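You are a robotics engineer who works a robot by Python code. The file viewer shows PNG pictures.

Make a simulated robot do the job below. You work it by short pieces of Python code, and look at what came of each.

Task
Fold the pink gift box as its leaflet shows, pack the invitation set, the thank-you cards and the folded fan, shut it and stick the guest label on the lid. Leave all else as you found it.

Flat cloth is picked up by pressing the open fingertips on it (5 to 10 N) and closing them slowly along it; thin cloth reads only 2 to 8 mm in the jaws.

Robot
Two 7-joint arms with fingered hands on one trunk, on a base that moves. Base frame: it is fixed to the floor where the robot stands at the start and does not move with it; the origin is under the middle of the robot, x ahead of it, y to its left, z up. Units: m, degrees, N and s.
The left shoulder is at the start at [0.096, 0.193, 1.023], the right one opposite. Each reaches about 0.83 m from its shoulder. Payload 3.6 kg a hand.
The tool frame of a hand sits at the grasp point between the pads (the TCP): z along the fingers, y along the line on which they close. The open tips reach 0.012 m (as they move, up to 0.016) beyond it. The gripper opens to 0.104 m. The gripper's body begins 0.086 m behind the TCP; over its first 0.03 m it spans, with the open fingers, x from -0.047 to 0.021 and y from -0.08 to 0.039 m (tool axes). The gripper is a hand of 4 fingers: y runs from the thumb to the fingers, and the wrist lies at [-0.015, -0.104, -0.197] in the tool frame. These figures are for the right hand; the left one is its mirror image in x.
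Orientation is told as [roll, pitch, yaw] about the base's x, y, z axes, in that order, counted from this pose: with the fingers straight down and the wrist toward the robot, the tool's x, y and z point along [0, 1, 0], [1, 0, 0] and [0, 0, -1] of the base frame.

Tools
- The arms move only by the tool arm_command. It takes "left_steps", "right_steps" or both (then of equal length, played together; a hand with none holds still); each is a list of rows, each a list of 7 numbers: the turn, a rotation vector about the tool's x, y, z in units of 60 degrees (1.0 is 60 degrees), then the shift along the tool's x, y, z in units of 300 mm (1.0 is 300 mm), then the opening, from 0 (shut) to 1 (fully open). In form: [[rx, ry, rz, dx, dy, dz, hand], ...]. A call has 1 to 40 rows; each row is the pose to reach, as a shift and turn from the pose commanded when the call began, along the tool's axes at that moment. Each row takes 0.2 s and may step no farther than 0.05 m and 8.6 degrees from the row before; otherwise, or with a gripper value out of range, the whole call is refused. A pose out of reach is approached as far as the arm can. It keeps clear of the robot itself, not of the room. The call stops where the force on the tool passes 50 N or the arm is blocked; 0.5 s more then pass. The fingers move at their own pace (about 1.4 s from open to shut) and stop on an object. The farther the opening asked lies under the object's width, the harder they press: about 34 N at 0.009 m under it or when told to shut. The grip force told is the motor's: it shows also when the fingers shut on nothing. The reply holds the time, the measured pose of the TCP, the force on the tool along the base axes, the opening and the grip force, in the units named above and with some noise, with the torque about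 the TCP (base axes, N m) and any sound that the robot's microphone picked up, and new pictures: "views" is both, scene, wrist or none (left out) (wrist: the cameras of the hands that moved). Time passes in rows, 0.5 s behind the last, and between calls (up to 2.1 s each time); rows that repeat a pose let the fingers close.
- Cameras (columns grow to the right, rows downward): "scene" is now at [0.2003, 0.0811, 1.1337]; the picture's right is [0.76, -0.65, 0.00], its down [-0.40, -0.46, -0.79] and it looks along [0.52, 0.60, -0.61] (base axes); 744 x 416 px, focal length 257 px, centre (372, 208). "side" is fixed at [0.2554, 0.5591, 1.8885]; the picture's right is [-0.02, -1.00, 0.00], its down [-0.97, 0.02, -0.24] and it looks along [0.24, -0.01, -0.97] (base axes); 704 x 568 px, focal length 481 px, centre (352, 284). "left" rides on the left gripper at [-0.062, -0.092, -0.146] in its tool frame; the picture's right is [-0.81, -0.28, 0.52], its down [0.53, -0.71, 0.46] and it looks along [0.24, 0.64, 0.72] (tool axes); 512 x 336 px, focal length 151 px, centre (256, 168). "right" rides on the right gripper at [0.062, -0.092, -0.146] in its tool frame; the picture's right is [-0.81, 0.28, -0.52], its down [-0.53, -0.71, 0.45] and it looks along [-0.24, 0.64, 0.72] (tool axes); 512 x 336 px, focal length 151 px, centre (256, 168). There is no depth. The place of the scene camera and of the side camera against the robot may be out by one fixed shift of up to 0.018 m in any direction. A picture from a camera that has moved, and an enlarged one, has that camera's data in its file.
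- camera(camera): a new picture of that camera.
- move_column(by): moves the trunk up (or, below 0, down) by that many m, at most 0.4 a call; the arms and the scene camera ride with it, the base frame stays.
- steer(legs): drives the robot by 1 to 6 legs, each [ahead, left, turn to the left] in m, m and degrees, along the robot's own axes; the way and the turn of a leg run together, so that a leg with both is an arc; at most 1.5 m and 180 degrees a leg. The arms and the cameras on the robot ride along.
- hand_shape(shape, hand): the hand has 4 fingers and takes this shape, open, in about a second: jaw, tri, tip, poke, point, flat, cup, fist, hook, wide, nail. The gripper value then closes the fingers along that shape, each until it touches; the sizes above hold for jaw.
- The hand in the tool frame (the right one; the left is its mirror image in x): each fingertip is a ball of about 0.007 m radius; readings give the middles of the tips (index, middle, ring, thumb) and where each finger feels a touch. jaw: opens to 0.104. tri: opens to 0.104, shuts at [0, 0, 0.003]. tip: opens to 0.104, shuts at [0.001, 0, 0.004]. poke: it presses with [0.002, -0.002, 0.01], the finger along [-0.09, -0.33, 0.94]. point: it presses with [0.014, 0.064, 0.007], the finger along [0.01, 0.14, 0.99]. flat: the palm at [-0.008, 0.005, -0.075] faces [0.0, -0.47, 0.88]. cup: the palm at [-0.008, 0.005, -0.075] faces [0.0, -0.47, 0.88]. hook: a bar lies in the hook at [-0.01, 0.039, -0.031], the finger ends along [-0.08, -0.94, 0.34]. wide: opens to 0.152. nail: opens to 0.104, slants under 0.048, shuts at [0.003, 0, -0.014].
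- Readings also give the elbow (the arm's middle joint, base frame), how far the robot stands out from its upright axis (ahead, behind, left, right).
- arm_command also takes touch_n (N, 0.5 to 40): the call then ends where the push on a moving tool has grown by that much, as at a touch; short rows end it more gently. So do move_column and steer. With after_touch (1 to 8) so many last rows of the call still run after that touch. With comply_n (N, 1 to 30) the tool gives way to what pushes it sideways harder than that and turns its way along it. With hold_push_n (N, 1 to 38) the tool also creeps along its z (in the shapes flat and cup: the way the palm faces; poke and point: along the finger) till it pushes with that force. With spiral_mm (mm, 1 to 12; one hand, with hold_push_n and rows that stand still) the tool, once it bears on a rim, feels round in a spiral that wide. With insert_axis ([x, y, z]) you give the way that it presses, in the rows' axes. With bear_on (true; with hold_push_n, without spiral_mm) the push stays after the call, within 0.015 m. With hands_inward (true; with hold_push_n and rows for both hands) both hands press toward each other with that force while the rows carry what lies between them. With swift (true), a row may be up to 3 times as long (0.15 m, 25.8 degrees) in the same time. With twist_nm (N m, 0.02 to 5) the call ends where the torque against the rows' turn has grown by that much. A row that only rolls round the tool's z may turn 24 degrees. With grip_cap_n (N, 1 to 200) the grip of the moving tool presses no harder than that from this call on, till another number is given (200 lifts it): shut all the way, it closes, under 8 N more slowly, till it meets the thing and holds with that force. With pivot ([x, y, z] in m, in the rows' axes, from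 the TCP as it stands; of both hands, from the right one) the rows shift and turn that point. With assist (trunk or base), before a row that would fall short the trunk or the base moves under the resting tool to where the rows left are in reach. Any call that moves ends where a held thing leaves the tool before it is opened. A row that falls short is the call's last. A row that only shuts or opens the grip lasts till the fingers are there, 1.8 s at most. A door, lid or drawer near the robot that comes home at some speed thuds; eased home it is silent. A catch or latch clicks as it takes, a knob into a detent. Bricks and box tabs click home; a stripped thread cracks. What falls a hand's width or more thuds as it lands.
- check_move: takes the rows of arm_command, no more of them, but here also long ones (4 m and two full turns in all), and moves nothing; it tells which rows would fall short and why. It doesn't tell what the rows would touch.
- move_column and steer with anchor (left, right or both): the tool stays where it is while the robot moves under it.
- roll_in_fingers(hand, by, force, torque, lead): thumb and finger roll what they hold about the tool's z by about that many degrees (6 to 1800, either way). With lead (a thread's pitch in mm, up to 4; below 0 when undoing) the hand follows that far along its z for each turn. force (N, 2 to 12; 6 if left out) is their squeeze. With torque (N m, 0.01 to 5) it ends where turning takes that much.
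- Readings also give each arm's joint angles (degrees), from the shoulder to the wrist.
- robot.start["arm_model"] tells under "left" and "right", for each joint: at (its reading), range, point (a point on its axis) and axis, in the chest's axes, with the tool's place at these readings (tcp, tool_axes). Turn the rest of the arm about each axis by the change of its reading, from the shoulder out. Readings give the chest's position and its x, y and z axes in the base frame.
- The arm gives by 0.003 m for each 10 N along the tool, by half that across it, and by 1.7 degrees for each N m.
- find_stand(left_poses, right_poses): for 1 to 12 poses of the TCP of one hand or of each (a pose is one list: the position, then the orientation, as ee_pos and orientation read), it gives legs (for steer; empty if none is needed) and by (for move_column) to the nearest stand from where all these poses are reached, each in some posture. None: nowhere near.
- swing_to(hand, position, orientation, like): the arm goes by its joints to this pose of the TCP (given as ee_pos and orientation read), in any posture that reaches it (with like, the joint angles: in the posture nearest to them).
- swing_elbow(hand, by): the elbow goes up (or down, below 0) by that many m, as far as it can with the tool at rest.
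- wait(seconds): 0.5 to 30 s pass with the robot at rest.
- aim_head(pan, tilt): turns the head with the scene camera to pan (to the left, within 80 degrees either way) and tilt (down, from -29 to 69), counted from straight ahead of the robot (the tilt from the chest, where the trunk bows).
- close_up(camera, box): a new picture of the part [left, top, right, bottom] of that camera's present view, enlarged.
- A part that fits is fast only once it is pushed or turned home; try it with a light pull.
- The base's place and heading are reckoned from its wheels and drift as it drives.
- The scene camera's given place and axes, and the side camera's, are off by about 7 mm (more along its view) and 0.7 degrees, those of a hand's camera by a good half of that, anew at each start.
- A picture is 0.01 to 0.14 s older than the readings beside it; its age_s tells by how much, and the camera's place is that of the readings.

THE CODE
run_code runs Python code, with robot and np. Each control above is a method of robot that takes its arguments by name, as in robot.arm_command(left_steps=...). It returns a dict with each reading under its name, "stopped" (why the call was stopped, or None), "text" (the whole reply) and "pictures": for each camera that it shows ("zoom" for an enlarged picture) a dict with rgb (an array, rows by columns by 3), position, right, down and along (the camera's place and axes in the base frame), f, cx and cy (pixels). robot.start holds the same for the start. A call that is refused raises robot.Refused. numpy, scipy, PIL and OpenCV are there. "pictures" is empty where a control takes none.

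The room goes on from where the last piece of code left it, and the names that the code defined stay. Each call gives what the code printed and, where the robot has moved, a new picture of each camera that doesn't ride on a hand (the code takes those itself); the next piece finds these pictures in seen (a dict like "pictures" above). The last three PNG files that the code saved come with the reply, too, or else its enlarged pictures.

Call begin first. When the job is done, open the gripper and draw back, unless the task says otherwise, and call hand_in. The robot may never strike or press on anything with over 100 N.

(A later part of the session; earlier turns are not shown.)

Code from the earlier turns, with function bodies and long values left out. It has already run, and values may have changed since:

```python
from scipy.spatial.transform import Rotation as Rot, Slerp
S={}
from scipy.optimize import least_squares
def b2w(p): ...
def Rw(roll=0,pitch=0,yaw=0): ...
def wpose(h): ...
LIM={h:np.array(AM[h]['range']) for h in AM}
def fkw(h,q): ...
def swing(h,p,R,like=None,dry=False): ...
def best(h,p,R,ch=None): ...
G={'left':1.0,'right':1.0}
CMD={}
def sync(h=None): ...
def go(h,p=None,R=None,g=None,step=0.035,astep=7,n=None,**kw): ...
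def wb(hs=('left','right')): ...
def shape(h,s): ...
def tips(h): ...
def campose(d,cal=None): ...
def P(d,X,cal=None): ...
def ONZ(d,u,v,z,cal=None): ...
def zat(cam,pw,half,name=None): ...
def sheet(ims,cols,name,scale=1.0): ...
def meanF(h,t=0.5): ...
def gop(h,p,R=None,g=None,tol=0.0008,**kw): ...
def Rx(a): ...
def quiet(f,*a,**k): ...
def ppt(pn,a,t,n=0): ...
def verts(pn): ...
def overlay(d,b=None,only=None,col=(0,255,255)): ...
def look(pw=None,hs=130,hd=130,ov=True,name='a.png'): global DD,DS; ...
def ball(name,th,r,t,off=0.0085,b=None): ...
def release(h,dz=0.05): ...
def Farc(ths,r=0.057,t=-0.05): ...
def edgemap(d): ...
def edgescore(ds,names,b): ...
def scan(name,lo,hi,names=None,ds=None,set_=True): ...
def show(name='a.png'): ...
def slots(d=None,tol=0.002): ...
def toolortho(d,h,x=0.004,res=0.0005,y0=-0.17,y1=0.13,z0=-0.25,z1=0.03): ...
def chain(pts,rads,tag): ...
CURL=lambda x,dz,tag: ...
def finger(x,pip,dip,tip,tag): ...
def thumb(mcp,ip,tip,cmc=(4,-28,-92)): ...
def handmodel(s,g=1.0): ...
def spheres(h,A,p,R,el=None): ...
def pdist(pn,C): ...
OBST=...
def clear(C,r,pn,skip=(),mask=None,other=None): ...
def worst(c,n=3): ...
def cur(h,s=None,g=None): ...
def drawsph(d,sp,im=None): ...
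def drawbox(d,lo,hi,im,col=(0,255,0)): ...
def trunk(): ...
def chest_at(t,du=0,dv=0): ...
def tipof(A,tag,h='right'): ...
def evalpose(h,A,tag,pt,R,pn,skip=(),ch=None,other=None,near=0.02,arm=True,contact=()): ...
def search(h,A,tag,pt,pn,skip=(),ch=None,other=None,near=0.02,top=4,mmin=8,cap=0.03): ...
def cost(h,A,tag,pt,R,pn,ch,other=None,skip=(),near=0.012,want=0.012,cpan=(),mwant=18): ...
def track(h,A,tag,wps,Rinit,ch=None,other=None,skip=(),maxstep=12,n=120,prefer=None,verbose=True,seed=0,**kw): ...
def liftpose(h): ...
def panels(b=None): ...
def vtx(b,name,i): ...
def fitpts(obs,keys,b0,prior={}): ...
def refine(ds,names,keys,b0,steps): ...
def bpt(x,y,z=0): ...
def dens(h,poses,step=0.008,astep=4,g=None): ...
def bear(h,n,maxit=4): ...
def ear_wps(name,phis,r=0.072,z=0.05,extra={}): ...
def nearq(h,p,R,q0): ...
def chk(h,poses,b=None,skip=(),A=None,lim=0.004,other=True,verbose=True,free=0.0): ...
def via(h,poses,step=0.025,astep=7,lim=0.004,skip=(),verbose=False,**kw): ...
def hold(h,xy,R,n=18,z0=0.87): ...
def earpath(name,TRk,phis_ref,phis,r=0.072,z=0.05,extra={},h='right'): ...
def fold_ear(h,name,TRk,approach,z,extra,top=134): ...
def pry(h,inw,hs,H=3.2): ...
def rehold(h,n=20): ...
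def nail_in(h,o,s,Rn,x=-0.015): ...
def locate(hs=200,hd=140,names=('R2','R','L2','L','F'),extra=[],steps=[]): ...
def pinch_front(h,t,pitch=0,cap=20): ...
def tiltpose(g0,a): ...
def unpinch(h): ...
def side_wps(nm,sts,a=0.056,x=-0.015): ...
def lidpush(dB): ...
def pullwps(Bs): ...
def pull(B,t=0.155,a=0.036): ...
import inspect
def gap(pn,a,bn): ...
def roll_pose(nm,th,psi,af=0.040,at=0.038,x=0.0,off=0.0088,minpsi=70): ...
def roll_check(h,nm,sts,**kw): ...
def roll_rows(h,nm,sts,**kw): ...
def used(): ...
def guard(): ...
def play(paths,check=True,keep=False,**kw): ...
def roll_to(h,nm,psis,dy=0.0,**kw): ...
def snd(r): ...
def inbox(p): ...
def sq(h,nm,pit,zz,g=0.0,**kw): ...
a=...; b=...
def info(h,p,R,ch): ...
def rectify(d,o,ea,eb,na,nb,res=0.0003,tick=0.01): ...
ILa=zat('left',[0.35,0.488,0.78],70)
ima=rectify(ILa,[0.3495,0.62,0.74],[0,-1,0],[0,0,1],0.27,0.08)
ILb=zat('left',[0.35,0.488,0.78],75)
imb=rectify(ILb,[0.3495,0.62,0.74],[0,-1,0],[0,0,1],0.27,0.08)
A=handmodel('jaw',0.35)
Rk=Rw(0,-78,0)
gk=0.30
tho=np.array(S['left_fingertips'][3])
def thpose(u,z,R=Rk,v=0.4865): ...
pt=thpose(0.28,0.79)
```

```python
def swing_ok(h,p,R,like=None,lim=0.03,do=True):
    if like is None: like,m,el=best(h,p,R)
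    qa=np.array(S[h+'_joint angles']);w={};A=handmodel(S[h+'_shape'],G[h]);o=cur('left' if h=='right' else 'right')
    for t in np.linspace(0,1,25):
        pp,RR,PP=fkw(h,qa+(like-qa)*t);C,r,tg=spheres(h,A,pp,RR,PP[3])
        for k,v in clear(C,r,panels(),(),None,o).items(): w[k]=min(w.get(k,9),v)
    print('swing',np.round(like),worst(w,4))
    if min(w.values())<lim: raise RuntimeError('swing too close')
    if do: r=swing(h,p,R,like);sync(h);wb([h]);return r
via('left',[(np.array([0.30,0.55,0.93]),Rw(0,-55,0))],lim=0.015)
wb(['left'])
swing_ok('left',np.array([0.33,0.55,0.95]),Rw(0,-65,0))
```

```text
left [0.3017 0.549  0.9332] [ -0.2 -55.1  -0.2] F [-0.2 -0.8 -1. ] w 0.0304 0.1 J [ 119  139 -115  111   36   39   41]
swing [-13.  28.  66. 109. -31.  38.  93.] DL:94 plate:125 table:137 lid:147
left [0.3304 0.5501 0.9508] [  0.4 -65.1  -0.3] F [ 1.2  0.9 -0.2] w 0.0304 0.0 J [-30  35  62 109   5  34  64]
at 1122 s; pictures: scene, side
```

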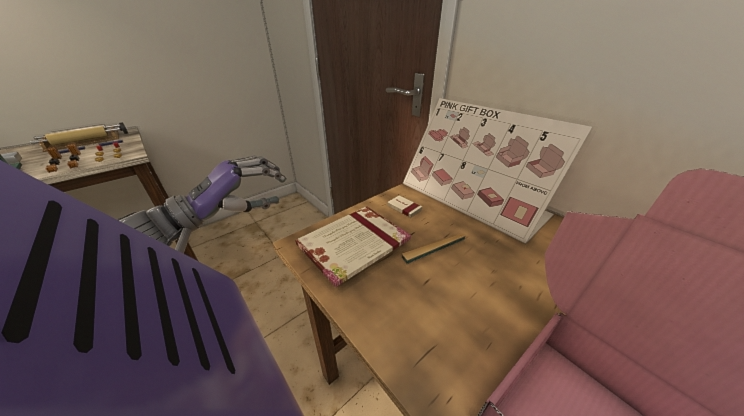

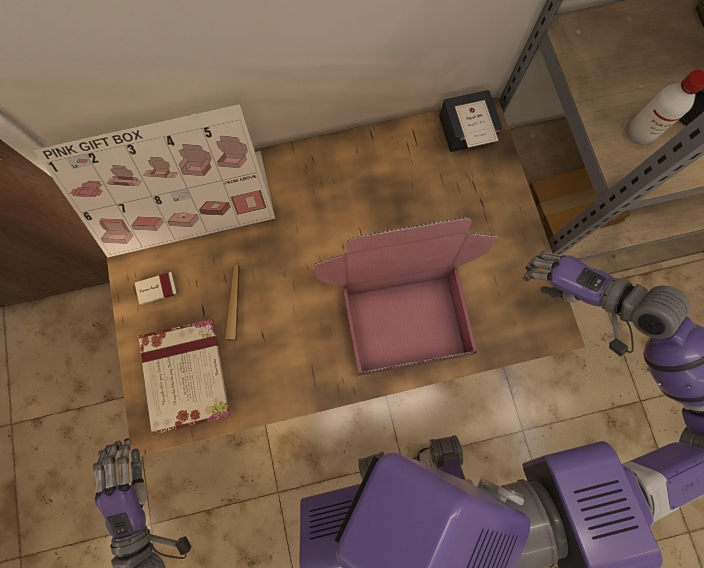

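```python
via('left',[(thpose(0.305,0.80),Rk),(thpose(0.325,0.776),Rk)],lim=0.002,verbose=True)
gop('left',thpose(0.338,0.7705),Rk,step=0.004,touch_n=3);wb(['left']);print(tips('left'))
for u in (0.36,0.37,0.379):
    C,r,tg=spheres('left',handmodel('jaw',gk),thpose(u,0.7705),Rk);print(u,worst(clear(C,r,{}),4))
a=zat('left',[0.345,0.488,0.775],100);b=zat('scene',[0.35,0.488,0.78],50)
sheet([a['rgb'],b['rgb']],2,'a.png')
```

```text
clear table:8 plate:18 bat1:60
left [0.339  0.4859 0.7959] [ -0.2 -78.1   0.1] F [-0.4 -0.1  6.1] w 0.0303 0.1 J [-4 20 38 90 -3 57 44]
left_touch: [-, -, -, [0.0001, -0.0399, -0.016]]
[[0.3477 0.4795 0.8179]
 [0.348  0.4964 0.816 ]
 [0.3442 0.5122 0.8187]
 [0.3372 0.4859 0.7736]]
0.36 plate:-1 table:3 bat1:25 bat2:138
0.37 plate:-2 table:3 bat1:15 bat2:128
0.379 plate:-3 table:3 bat1:6 bat2:119
at 1126 s; pictures: scene, side, a.png
```

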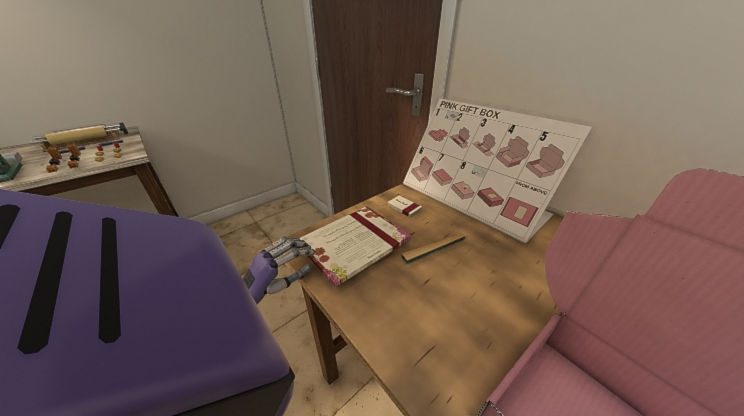

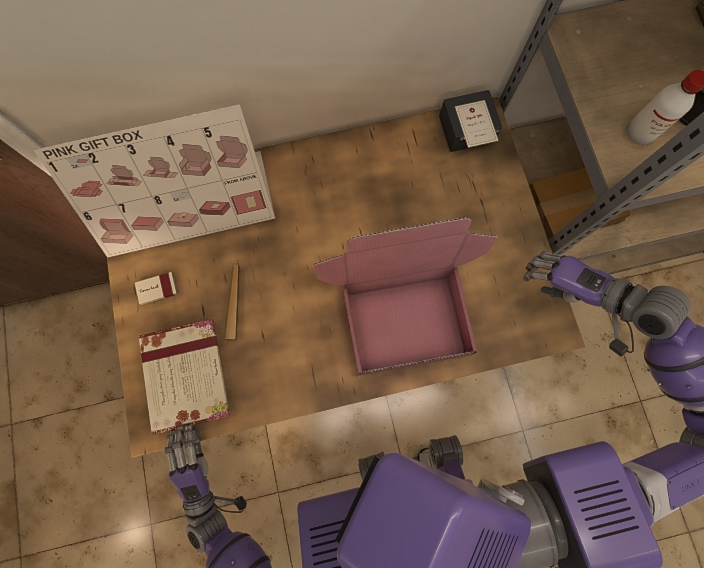

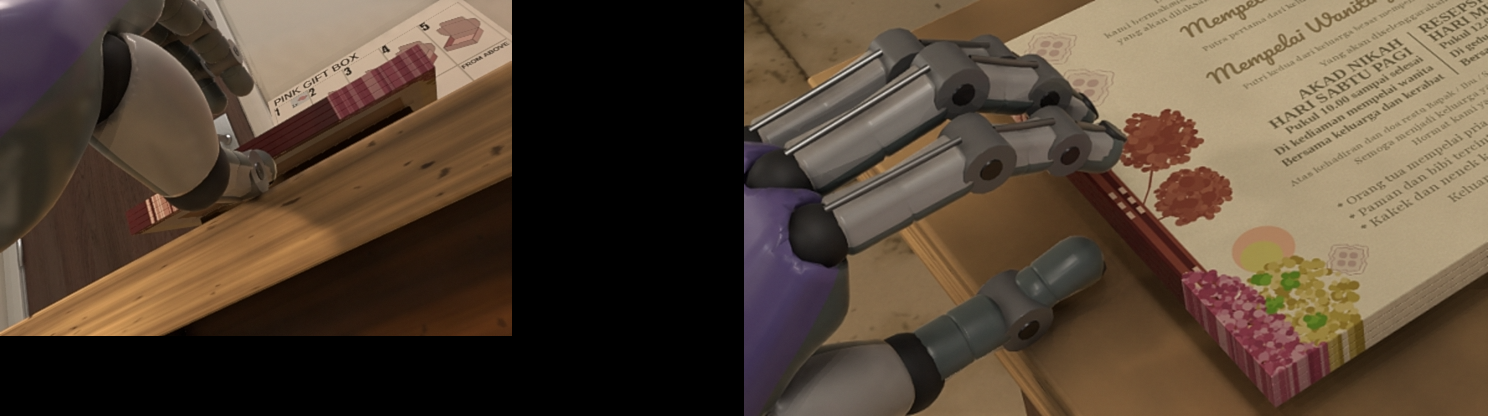

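```python
Rk2=Rw(0,-68,0)
go('left',thpose(0.336,0.776,Rk2),Rk2,step=0.004,astep=3);tho=np.array(S['left_fingertips'][3]);print(tho)
gop('left',thpose(0.338,0.7702,Rk2),Rk2,step=0.002,touch_n=2);wb(['left']);print(tips('left')[3],meanF('left'))
zt=tips('left')[3][2]
assert zt<0.7716
r=go('left',thpose(0.362,0.7704,Rk2),Rk2,step=0.003,touch_n=2.0,keep=True);wb(['left']);print(tips('left')[3],meanF('left'))
a=zat('left',[0.345,0.488,0.775],100);b=zat('scene',[0.35,0.488,0.78],50)
sheet([a['rgb'],b['rgb']],2,'a.png')
```

```text
[-0.0005 -0.0238  0.0033]
left [0.3449 0.4871 0.7939] [  0.1 -67.9   0. ] F [-0.8 -0.2  0. ] w 0.0307 0.1 J [-11  24  39  98  -4  44  47]
[0.339  0.4873 0.771 ] [-0.1327 -0.0943 -0.12  ]
left [0.37   0.4865 0.792 ] [  0.2 -67.9  -0.2] F [-0.5  0.2  1. ] w 0.0307 0.0 J [-7 25 37 96 -5 42 47]
left_touch: [-, -, -, [0.0002, -0.0412, -0.0149]]
[0.3642 0.4868 0.7691] [0.1774 0.2074 0.61  ]
at 1133 s; pictures: scene, side, a.png
```

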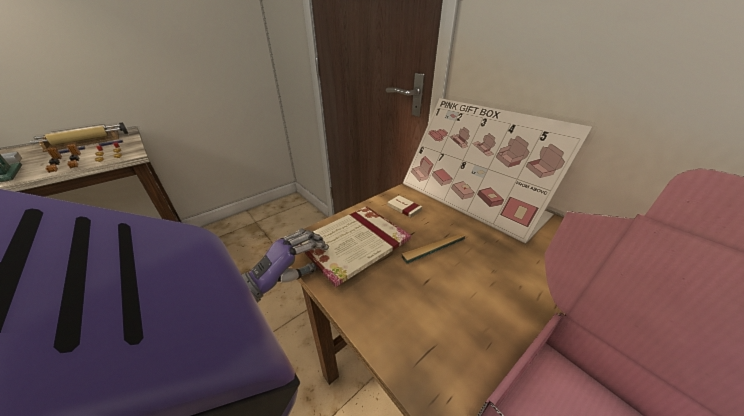

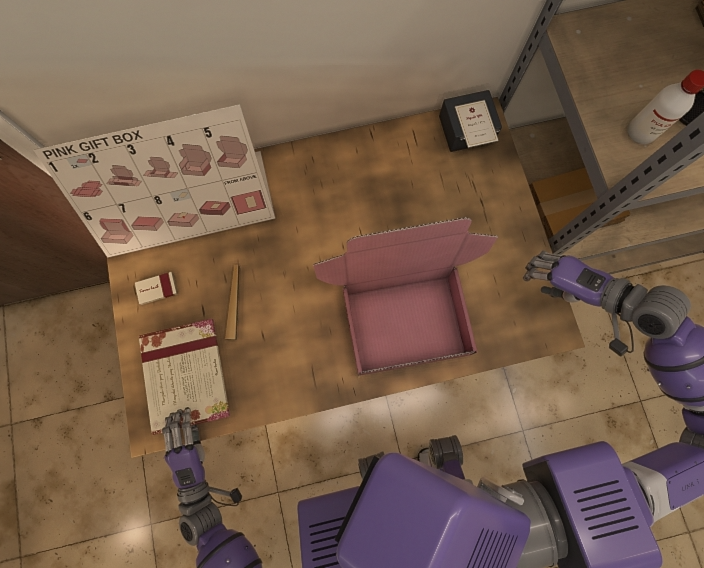

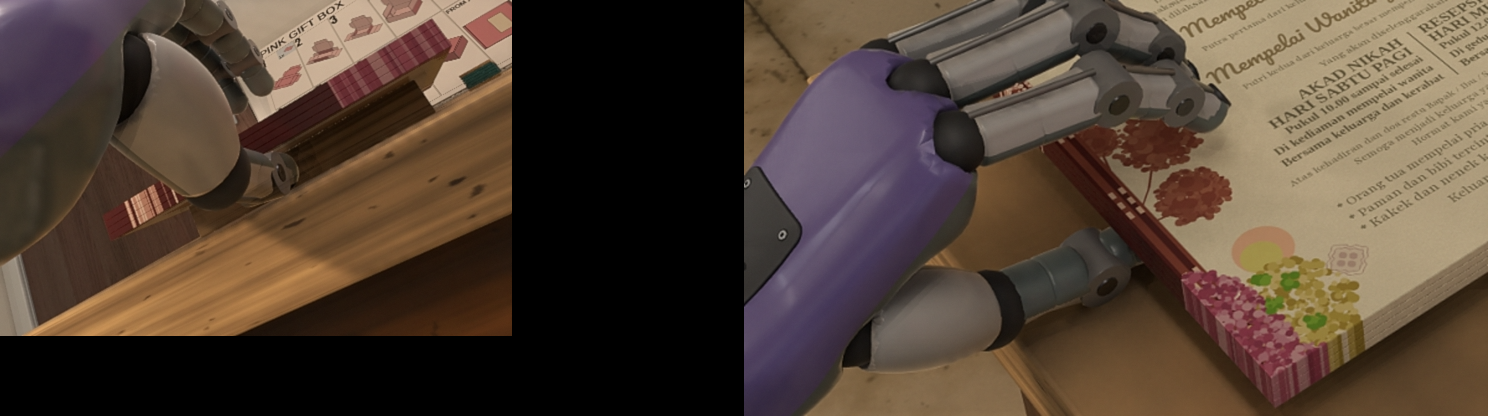

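```python
Rk3=Rw(0,-82,0)
play({'left':dens('left',[(thpose(0.366,0.7775,Rk3),Rk3),(thpose(0.378,0.7785,Rk3),Rk3)],0.003,2.5)},touch_n=4,keep=True);wb(['left']);print(tips('left')[3],meanF('left'))
pa,Ra=CMD['left']
r=go('left',pa+[-0.001,0,-0.003],Ra,g=0.0,n=6,grip_cap_n=200,keep=True);wb(['left']);print(tips('left'),meanF('left'))
a=zat('side',[0.46,0.488,0.78],90);b=zat('scene',[0.44,0.488,0.78],90)
sheet([a['rgb'],b['rgb']],2,'a.png')
```

```text
stopped: stopped in row 8 (left hand): the force on the tool changed by as much as was asked; the commanded pose now lies on the row's line, as far along as the tool got
left [0.3675 0.4878 0.8007] [ -0.4 -81.6   0.6] F [ 0.2 -0.2  1.6] w 0.0307 0.1 J [ 2 21 36 87 -2 58 43]
left_touch: [-, -, -, [-0.0021, -0.0492, -0.0473]]
[0.3673 0.488  0.7771] [0.8822 0.6802 2.05  ]
left [0.3665 0.4866 0.7998] [  2.3 -82.1  -2.4] F [ 1.5 -0.9  5. ] w 0.0011 33.9 J [ 2 21 36 86 -2 59 42]
left_touch: [[-0.0052, -0.0016, 0.0027], [0.0114, -0.003, 0.0043], [0.027, -0.0038, 0.0013], [-0.001, -0.0147, 0.0024]]
[[0.3699 0.4807 0.8024]
 [0.3708 0.4978 0.8007]
 [0.367  0.5134 0.8006]
 [0.367  0.4863 0.7806]] [ 1.7544 -0.7852  4.75  ]
at 1139 s; pictures: scene, side, a.png
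```

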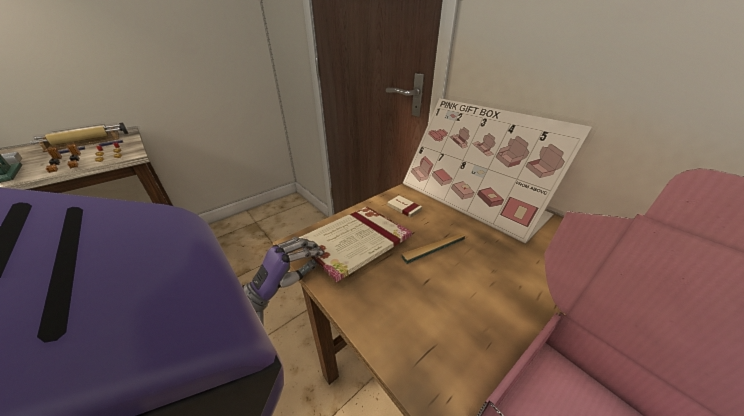

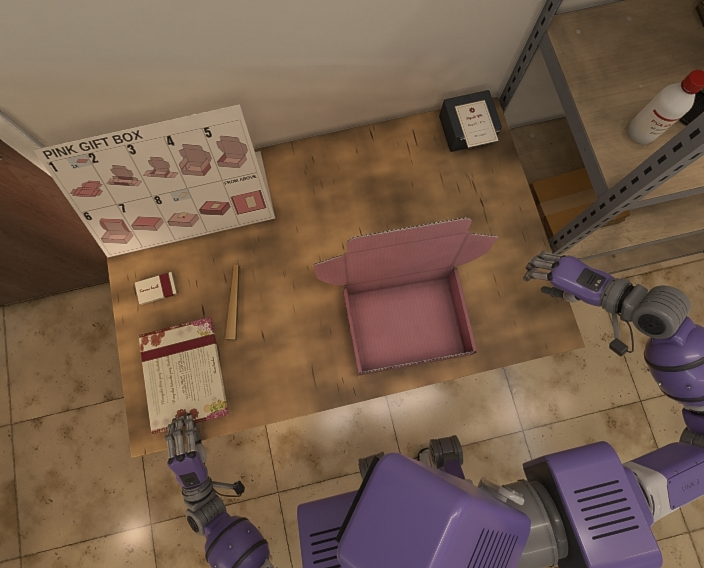

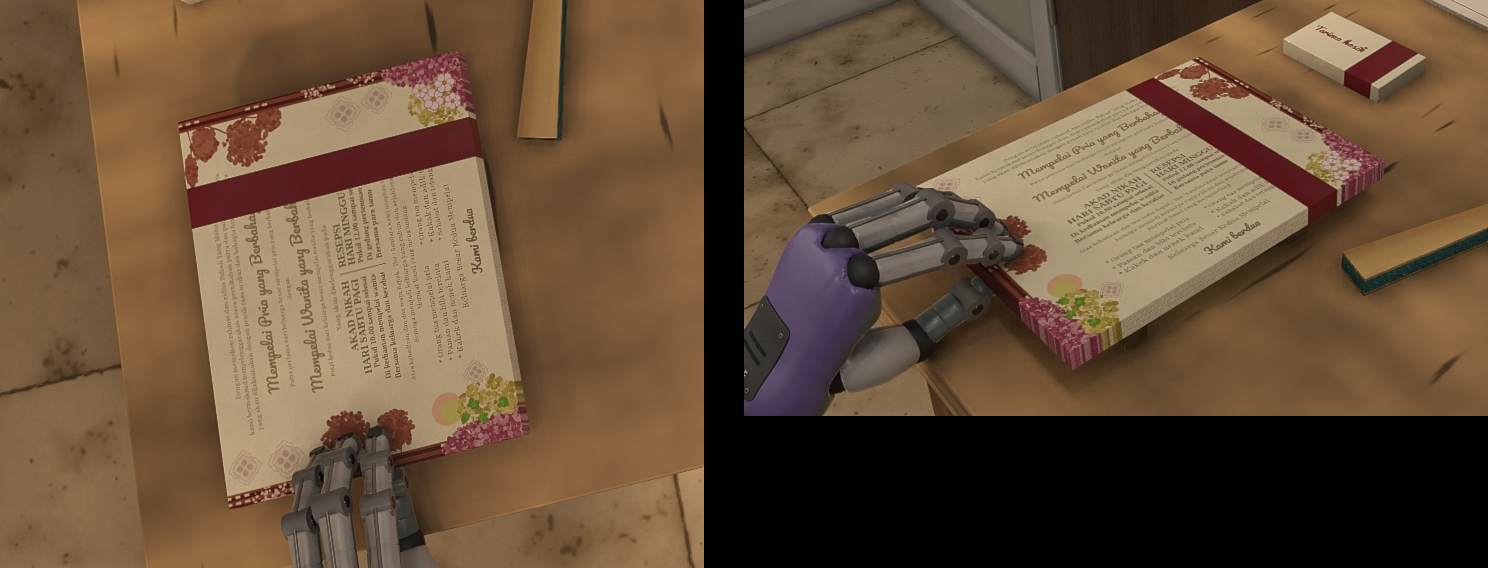

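```python
pa,Ra=CMD['left']
go('left',pa+[0,0,0.010],Ra,step=0.003,keep=True);print(meanF('left',1.0),S['left_moment']);wb(['left'])
go('left',pa+[-0.025,0,0.010],Ra,step=0.004,keep=True);print(meanF('left',1.0),S['left_moment']);wb(['left']);print(S['left_fingertips'])
a=zat('side',[0.46,0.488,0.78],90);b=zat('scene',[0.44,0.488,0.78],90);c=zat('left',[0.345,0.488,0.785],130)
sheet([a['rgb'],b['rgb'],c['rgb']],2,'a.png')
```

```text
[ 0.8227 -0.0741 -1.05  ] [0.06, 0.02, -0.06]
left [0.3655 0.4877 0.8086] [  1.1 -82.2  -1.1] F [-0.2 -0.3 -0.9] w 0.0011 33.9 J [ 1 21 37 88 -2 57 43]
left_touch: [[-0.006, -0.0007, 0.0031], [0.0105, -0.0023, 0.004], [0.0272, -0.0037, 0.0], [0.0, -0.0148, 0.0018]]
[ 0.4219  0.0118 -1.15  ] [0.12, -0.04, 0.0]
left [0.3404 0.4868 0.8082] [ -0.2 -82.1   0.3] F [-0.3  1.5 -1.1] w 0.0015 34.3 J [-3 20 39 89 -1 59 43]
left_touch: [[-0.0063, -0.0017, 0.0023], [0.0095, -0.003, 0.0045], [0.0279, -0.0042, 0.0007], [-0.0003, -0.014, 0.003]]
[[-0.0045, 0.0032, 0.003], [0.0101, 0.0014, 0.0032], [0.0282, 0.0001, 0.0001], [-0.0001, -0.0194, 0.0022]]
at 1144 s; pictures: scene, side, a.png
```

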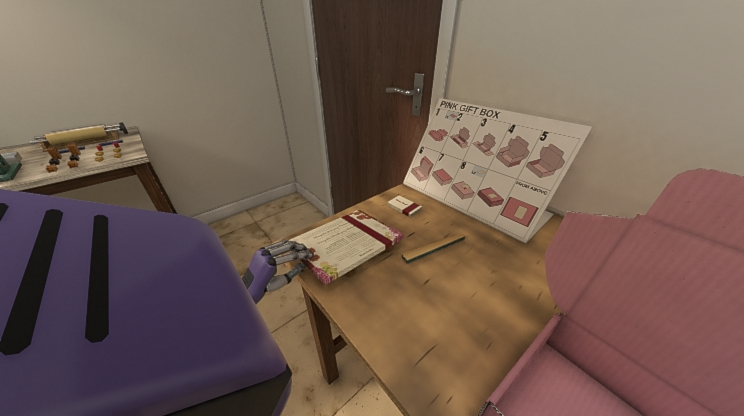

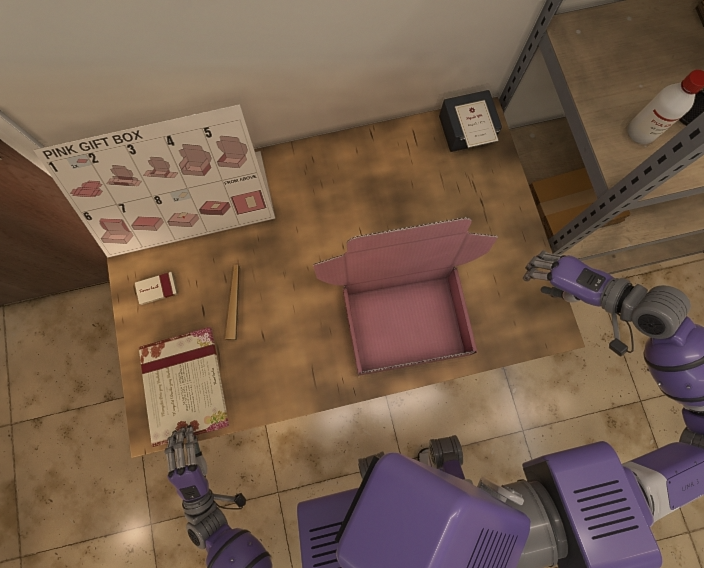

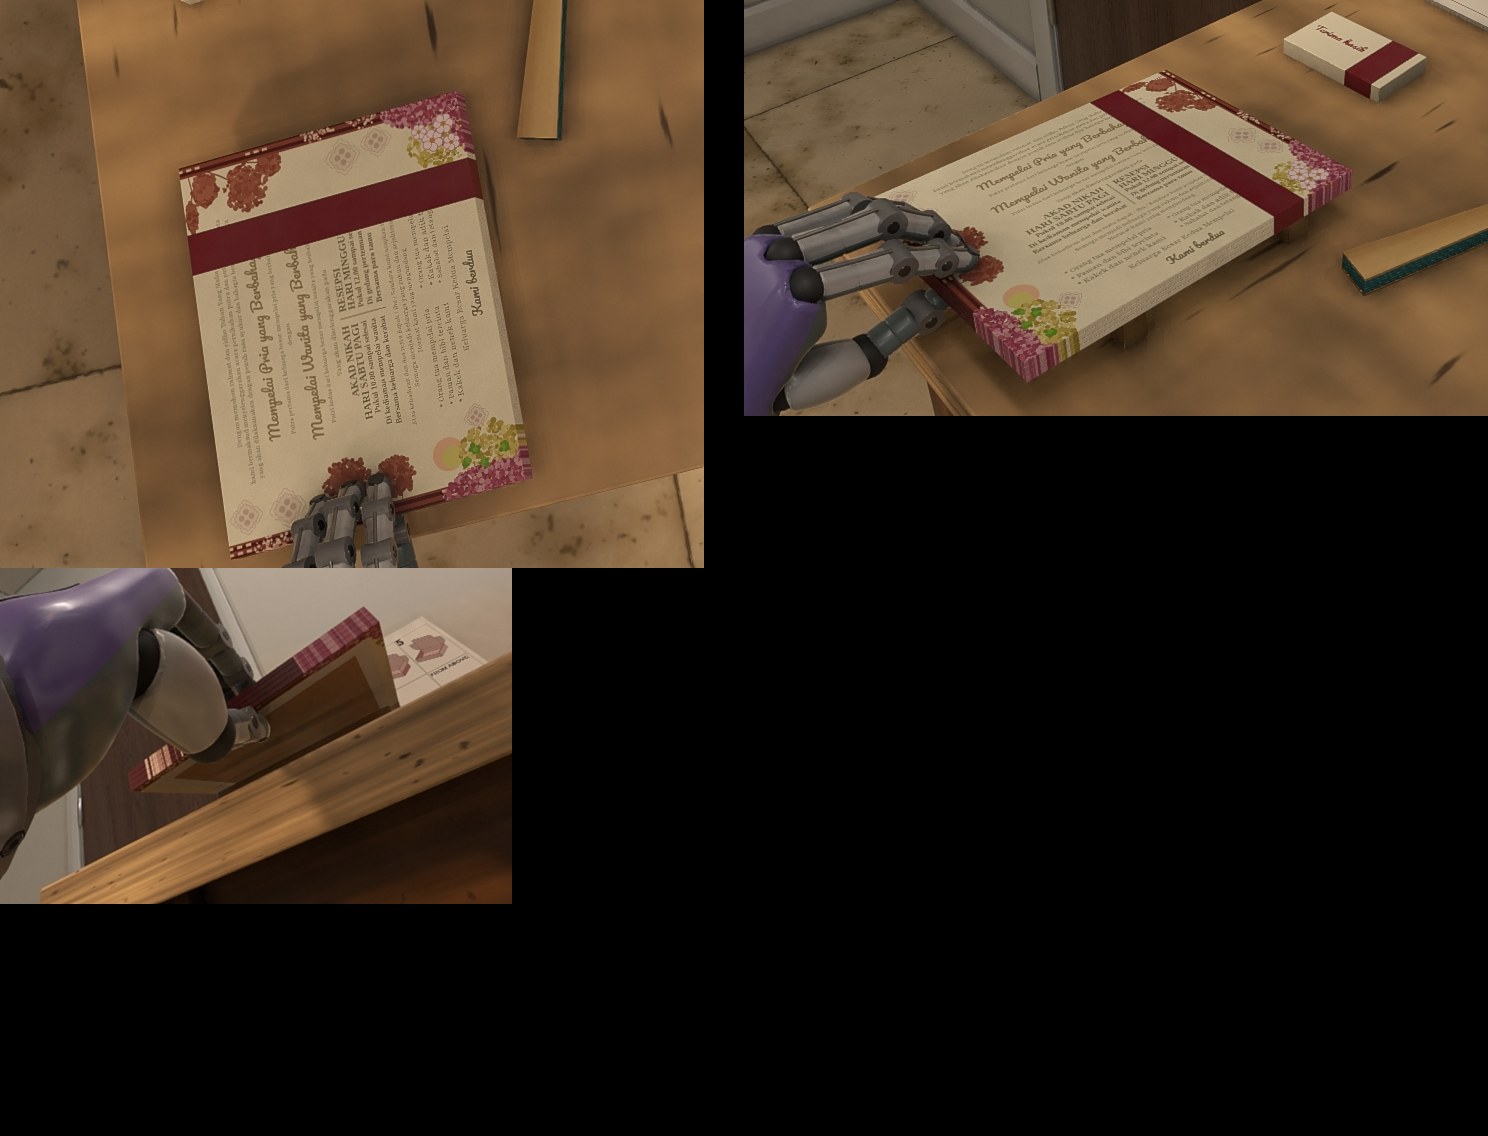

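```python
pa,Ra=CMD['left']
Rb=Rx(5)@Rw(0,-88,0)
go('left',pa+[0.0,0,0.02],Ra,step=0.005,keep=True)
go('left',pa+[0.01,0,0.05],Rb,step=0.005,astep=2,keep=True);print(meanF('left',1.0),S['left_moment']);wb(['left']);print(S['left_fingertips'])
ID=zat('side',[0.44,0.488,0.83],90);IS=zat('scene',[0.44,0.488,0.82],100);c=zat('left',[0.345,0.488,0.84],160)
sheet([ID['rgb'],IS['rgb'],c['rgb']],2,'a.png')
```

```text
[ 0.0007  0.1942 -2.68  ] [-0.05, 0.2, 0.0]
left [0.3509 0.4872 0.859 ] [ 72.3 -84.9 -72.3] F [-0.3 -0.1 -2.4] w 0.0016 33.8 J [-1 21 41 93 -1 60 42]
left_touch: [[-0.0074, 0.0019, 0.0032], [0.011, -0.0009, 0.0029], [0.026, -0.0044, -0.0015], [0.0002, -0.0113, 0.0032]]
[[-0.0062, 0.0051, 0.004], [0.0122, 0.003, 0.0042], [0.0269, 0.0014, -0.0003], [-0.0018, -0.0158, 0.0019]]
at 1148 s; pictures: scene, side, a.png
```

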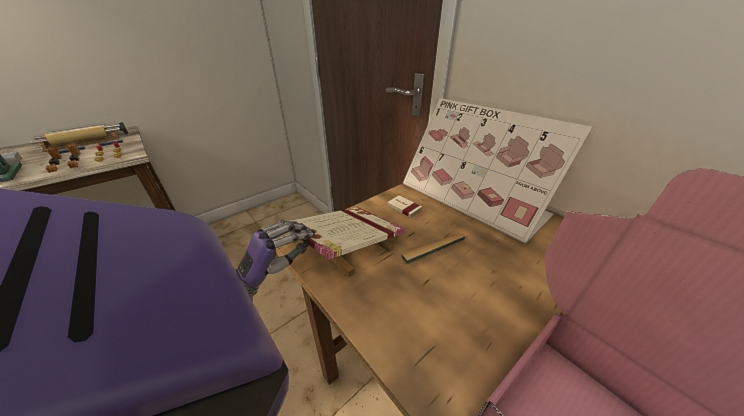

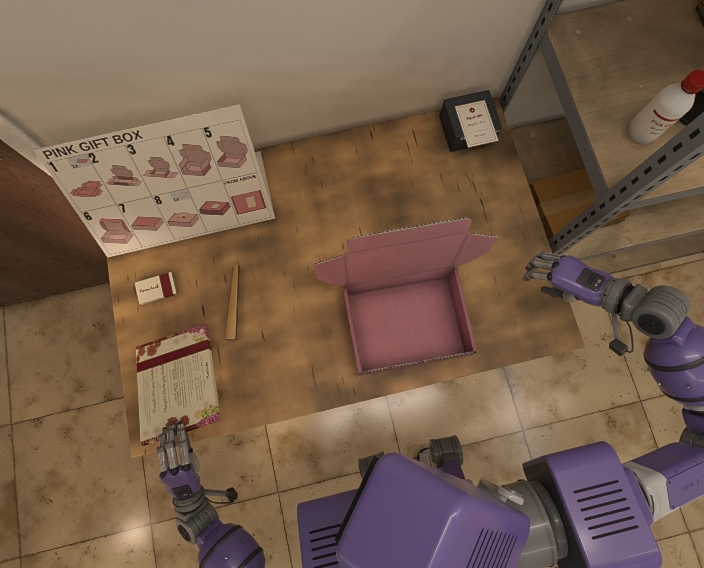

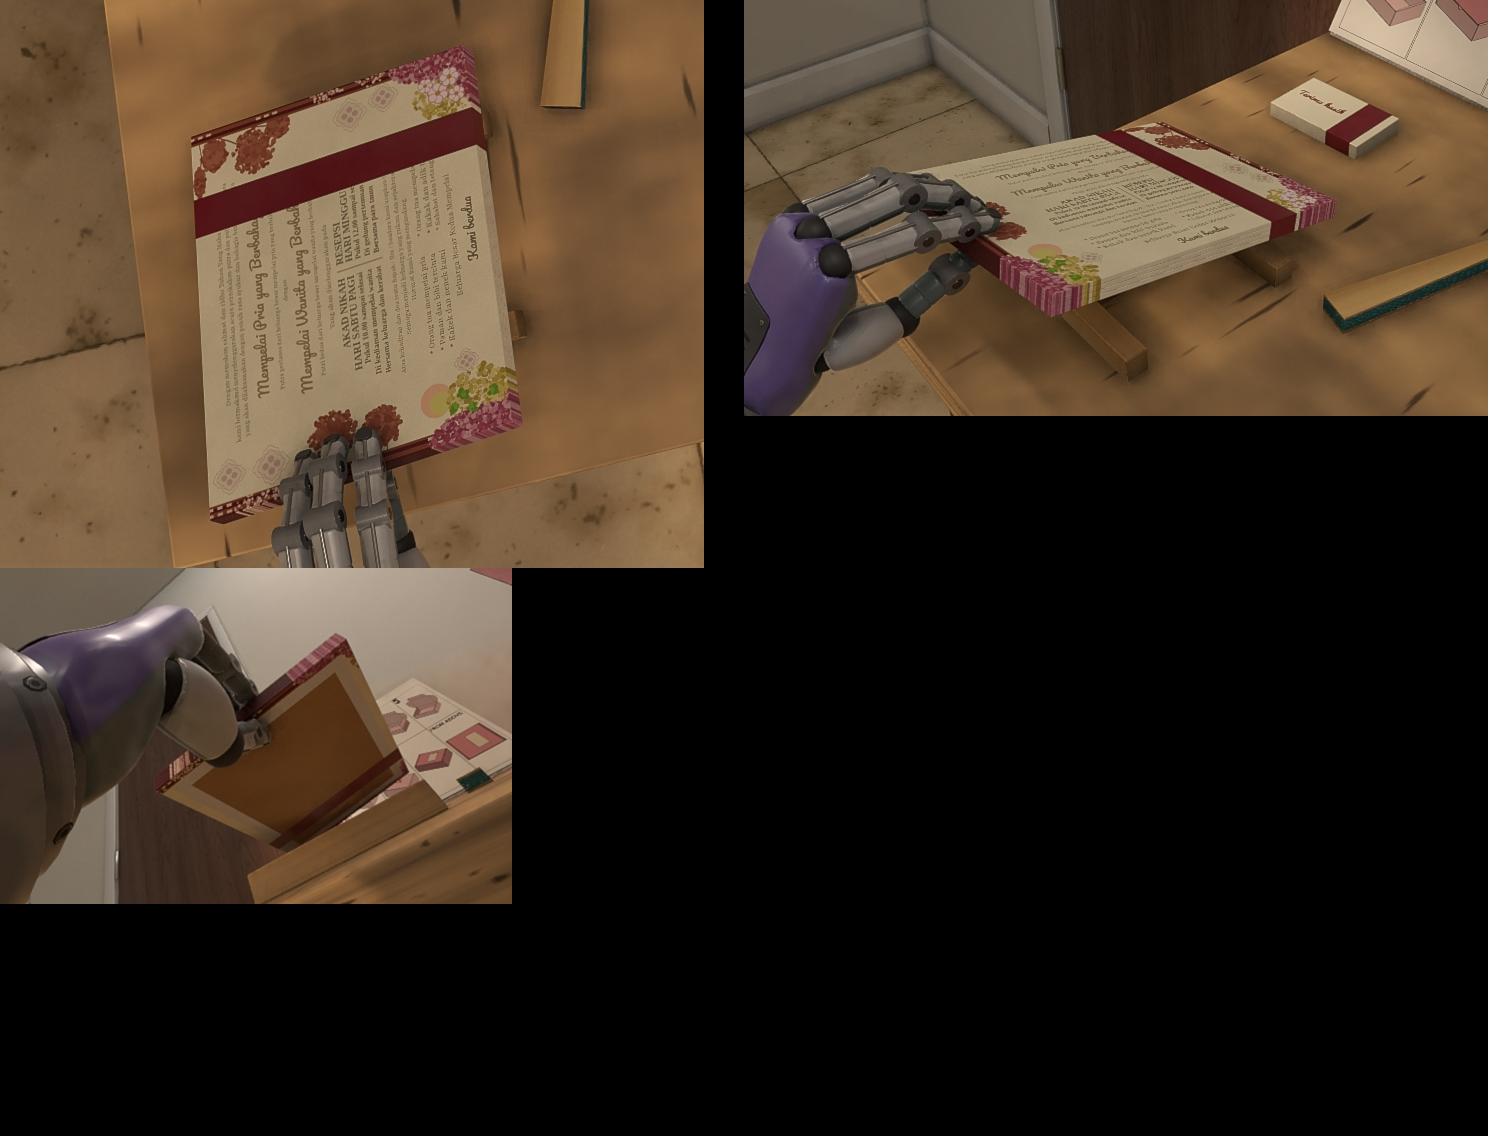

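```python
PLD=np.array([0.224,0.171,0.012])
def plate_pts(c,R): 
    return {k:c+R@(np.array(s)*PLD/2) for k,s in dict(NL=(-1,1,1),NR=(-1,-1,1),FR=(1,-1,1),FL=(1,1,1),nl=(-1,1,-1),nr=(-1,-1,-1),fr=(1,-1,-1),fl=(1,1,-1)).items()}
def fit_plate(obs,c,R):
    f=lambda x:(c+x[:3]*0.001,Rot.from_rotvec(x[3:],degrees=True).as_matrix()@R)
    s=least_squares(lambda x:np.ravel([P(d,plate_pts(*f(x))[k])-np.array(uv) for d,k,uv in obs]),np.zeros(6),loss='soft_l1')
    c2,R2=f(s.x);print('plate',c2.round(4),Rot.from_matrix(R2).as_euler('xyz',degrees=True).round(1),s.fun.round(0));return c2,R2
def in_hand(h,c,R):
    p,Rh=wpose(h);return Rh.T@(c-p),Rh.T@R
PC,PR=fit_plate([(ID,'NL',(211,507)),(ID,'NR',(509,415)),(ID,'FR',(462,43)),(ID,'FL',(192,136)),(IS,'NR',(314,296)),(IS,'FR',(592,196)),(IS,'FL',(416,123)),(IS,'nr',(315,319))],np.array([0.44,0.488,0.83]),np.eye(3))
print({k:v.round(3) for k,v in plate_pts(PC,PR).items()});print([ (PR.T@(t-PC)).round(4) for t in tips('left')])
PH=in_hand('left',PC,PR);print(PH)
```

```text
plate [0.4488 0.4936 0.821 ] [-7.7 14.5  2.4] [ 0.  9.  0.  4. -2.  0. -2. -1.  2.  0.  2.  2.  5.  1. -0. -1.]
{'NL': array([0.335, 0.575, 0.844]), 'NR': array([0.348, 0.405, 0.866]), 'FR': array([0.565, 0.415, 0.81 ]), 'FL': array([0.552, 0.584, 0.788]), 'nl': array([0.333, 0.573, 0.832]), 'nr': array([0.345, 0.404, 0.854]), 'fr': array([0.562, 0.413, 0.798]), 'fl': array([0.549, 0.582, 0.776])}
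[array([-0.1018, -0.0114,  0.0161]), array([-0.1008,  0.0069,  0.0183]), array([-0.1045,  0.0219,  0.0191]), array([-0.099 , -0.0025, -0.0032])]
(array([ 0.0033, -0.0357,  0.0988]), array([[ 0.0201,  0.9739,  0.226 ],
       [-0.2267, -0.2157,  0.9498],
       [ 0.9738, -0.0703,  0.2164]]))
at 1148 s; pictures: none, as the robot has not moved
```

```python
Ra=Rw(0,-80,-1.5)
play({'left':dens('left',[(np.array([0.338,0.487,0.828]),Ra),(np.array([0.333,0.487,0.812]),Ra)],0.005,2)},keep=True);print(meanF('left'))
go('left',np.array([0.333,0.487,0.801]),Ra,step=0.003,keep=True);print(meanF('left'));wb(['left'])
go('left',np.array([0.333,0.487,0.799]),Rw(0,-74,0),g=0.3,n=6,keep=True);print(meanF('left'));wb(['left'])
go('left',np.array([0.333,0.487,0.793]),Rw(0,-68,0),n=3,keep=True,touch_n=3);print(meanF('left'),tips('left')[3])
go('left',np.array([0.285,0.487,0.794]),Rw(0,-68,0),step=0.006,keep=True);wb(['left'])
go('left',np.array([0.26,0.487,0.80]),Rw(0,-72,0),step=0.01)
shape('left','tri');go('left',g=0.3,n=6);print(S['left_fingertips'])
ID=zat('side',[0.44,0.488,0.79],90);IS=zat('scene',[0.44,0.488,0.79],100);c=zat('left',[0.32,0.488,0.785],130)
sheet([ID['rgb'],IS['rgb'],c['rgb']],2,'a.png')
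```

```text
[ 0.3199  0.4428 -0.51  ]
[ 0.1376  0.308  -0.32  ]
left [0.3334 0.4851 0.8011] [  0.6 -80.3  -2.4] F [-0.9 -0.3 -1.2] w 0.0007 34.0 J [-4 21 38 88 -1 61 44]
left_touch: [[-0.0064, -0.0035, 0.0035], [0.0104, -0.003, 0.0034], [0.0272, -0.0035, 0.0], [0.0014, -0.0161, 0.0018]]
[-0.7006 -0.4532 -1.35  ]
left [0.3317 0.4862 0.7985] [  0.5 -74.3  -0.7] F [-0.2 -0.5 -1.2] w 0.0336 0.1 J [-9 21 39 94 -2 53 45]
left_touch: [-, -, -, [0.0004, -0.0212, 0.0011]]
[ 0.3995 -0.1879  0.02  ] [0.3265 0.4864 0.7708]
left [0.2838 0.4865 0.7924] [  0.  -68.3  -0.4] F [ 0.2 -0.2  0.6] w 0.0322 0.1 J [-18  20  42  97  -2  53  47]
[[-0.009, 0.0222, 0.0039], [0.0091, 0.0216, 0.0041], [0.0248, -0.0073, -0.0553], [0.0004, -0.0236, 0.0028]]
at 1163 s; pictures: scene, side, a.png
```

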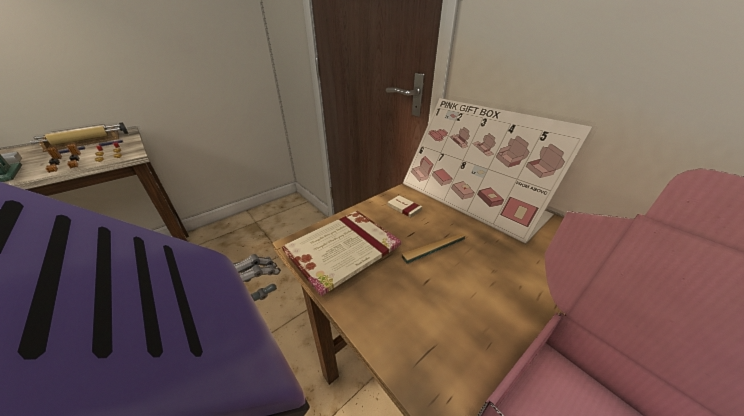

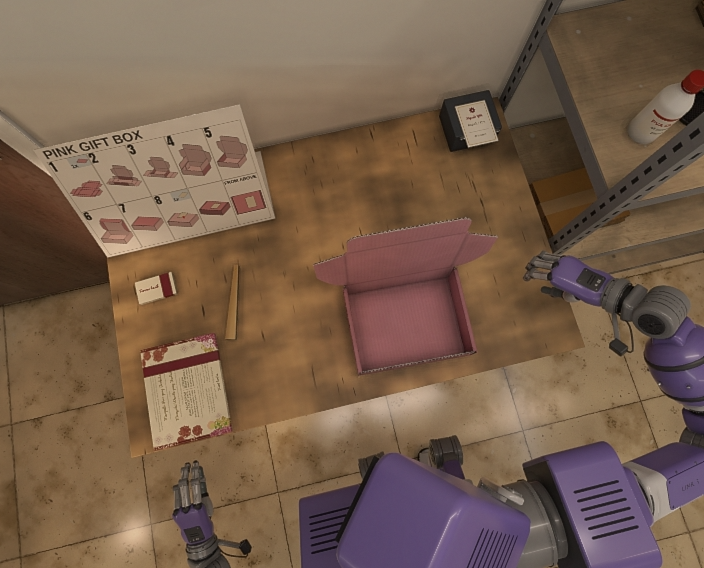

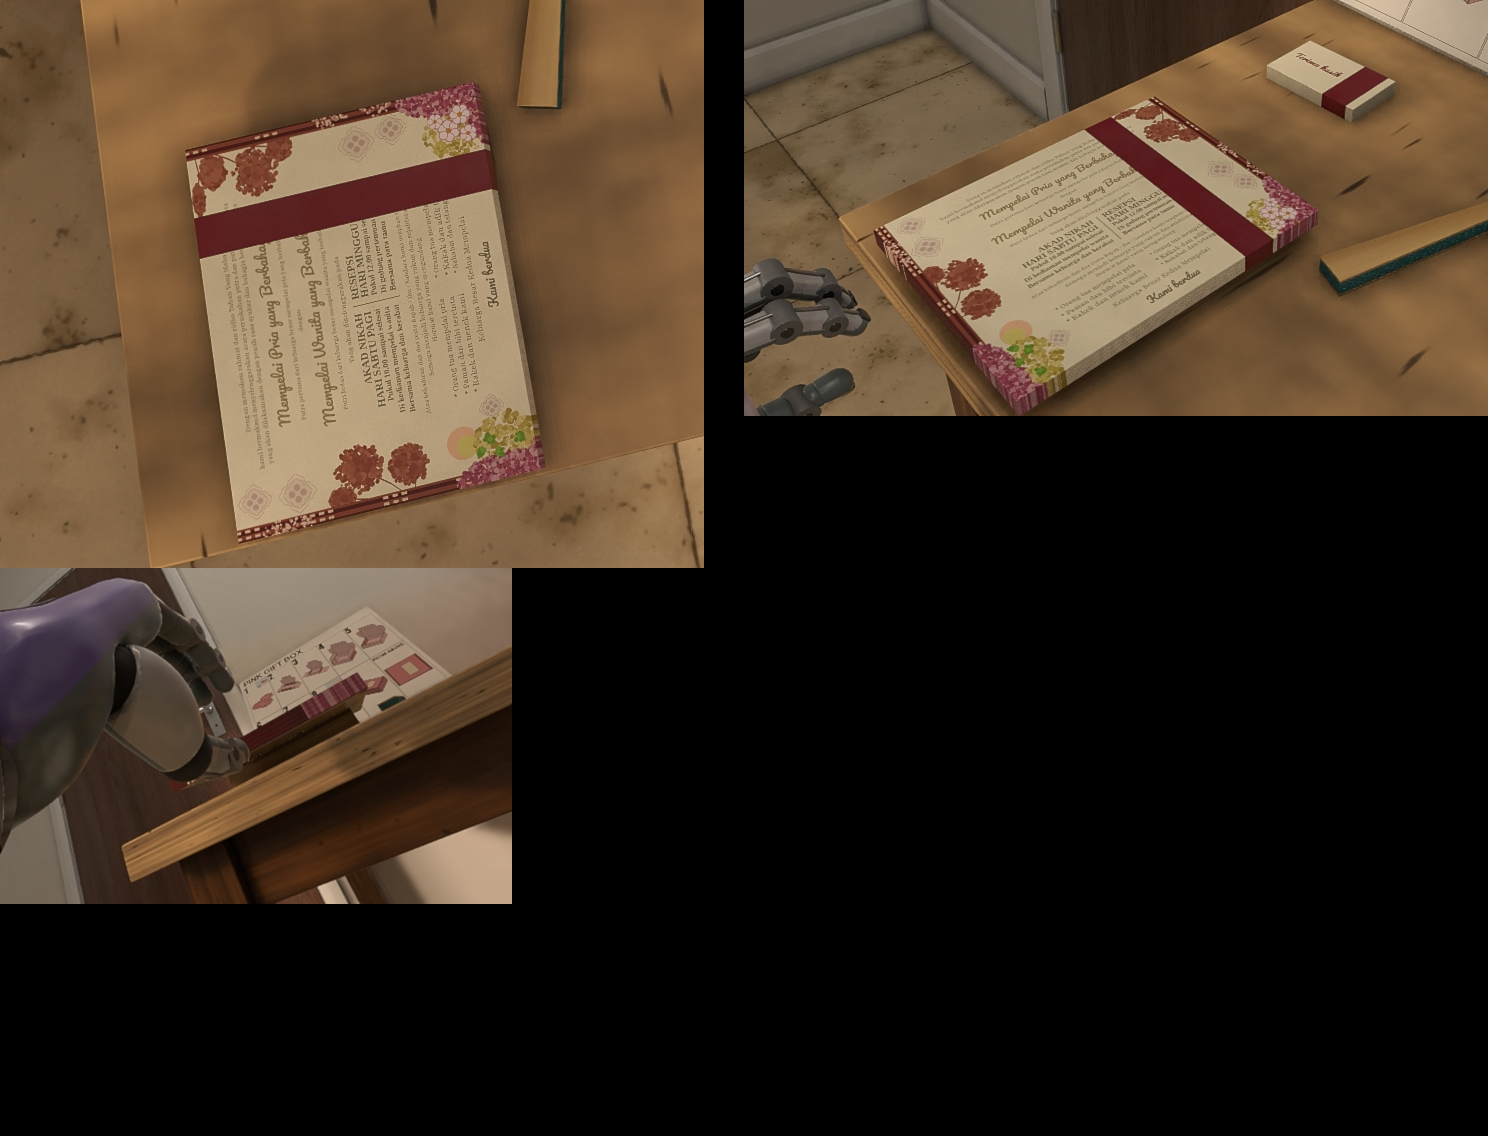

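```python
PC,PR=fit_plate([(ID,'NL',(237,543)),(ID,'NR',(535,470)),(ID,'FR',(473,82)),(ID,'FL',(186,150)),(IS,'NR',(276,397)),(IS,'FR',(573,207)),(IS,'FL',(411,97)),(IS,'NL',(131,230))],np.array([0.43,0.488,0.785]),np.eye(3))
for k,uv in dict(NL=(237,543),NR=(535,470),FR=(473,82),FL=(186,150)).items(): print(k,ONZ(ID,*uv,0.7905))
tho=np.array(S['left_fingertips'][3])
ne=(ONZ(ID,237,543,0.7905)+ONZ(ID,535,470,0.7905))/2;print(ne)
vc=ne[1]-0.0005;ue=ne[0]
Rk2=Rw(0,-68,0)
gop('left',thpose(ue-0.02,0.7715,Rk2,vc),Rk2,step=0.008)
go('left',thpose(ue+0.012,0.7706,Rk2,vc),Rk2,step=0.003,touch_n=2.0,keep=True);wb(['left']);print(tips('left')[3],meanF('left'))
Rk3=Rw(0,-79,0)
play({'left':dens('left',[(thpose(ue+0.016,0.7765,Rk3,vc),Rk3),(thpose(ue+0.030,0.777,Rk3,vc),Rk3)],0.003,2.5)},touch_n=3,keep=True);wb(['left']);print(tips('left')[3],meanF('left'))
ID=zat('side',[0.44,0.488,0.79],90);IS=zat('scene',[0.36,0.488,0.79],70)
sheet([ID['rgb'],IS['rgb']],2,'a.png')
```

```text
plate [0.4281 0.4885 0.7828] [-0.9 -0.4 -0. ] [-0. -0.  2.  1. -1.  3. -1.  2.  0. -1.  2.  1.  2. -0.  4.  0.]
NL [0.3159 0.5725 0.7905]
NR [0.3166 0.4037 0.7905]
FR [0.5415 0.4023 0.7905]
FL [0.5403 0.5727 0.7905]
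[0.3163 0.4881 0.7905]
left [0.335  0.4877 0.7923] [ -0.  -67.7   0. ] F [-0.9  0.8  0.7] w 0.0307 0.0 J [-12  23  39  98  -4  45  47]
[0.3286 0.4881 0.7694] [ 0.1418 -0.102  -0.24  ]
left [0.3477 0.4875 0.8011] [ -0.7 -78.8   0.9] F [-0.6 -0.1 -0.8] w 0.0301 0.1 J [-3 21 38 90 -2 56 44]
left_touch: [-, -, -, [-0.0003, -0.0154, 0.0016]]
[0.3471 0.4877 0.7783] [-0.3953  0.2075 -1.22  ]
at 1172 s; pictures: scene, side, a.png
```

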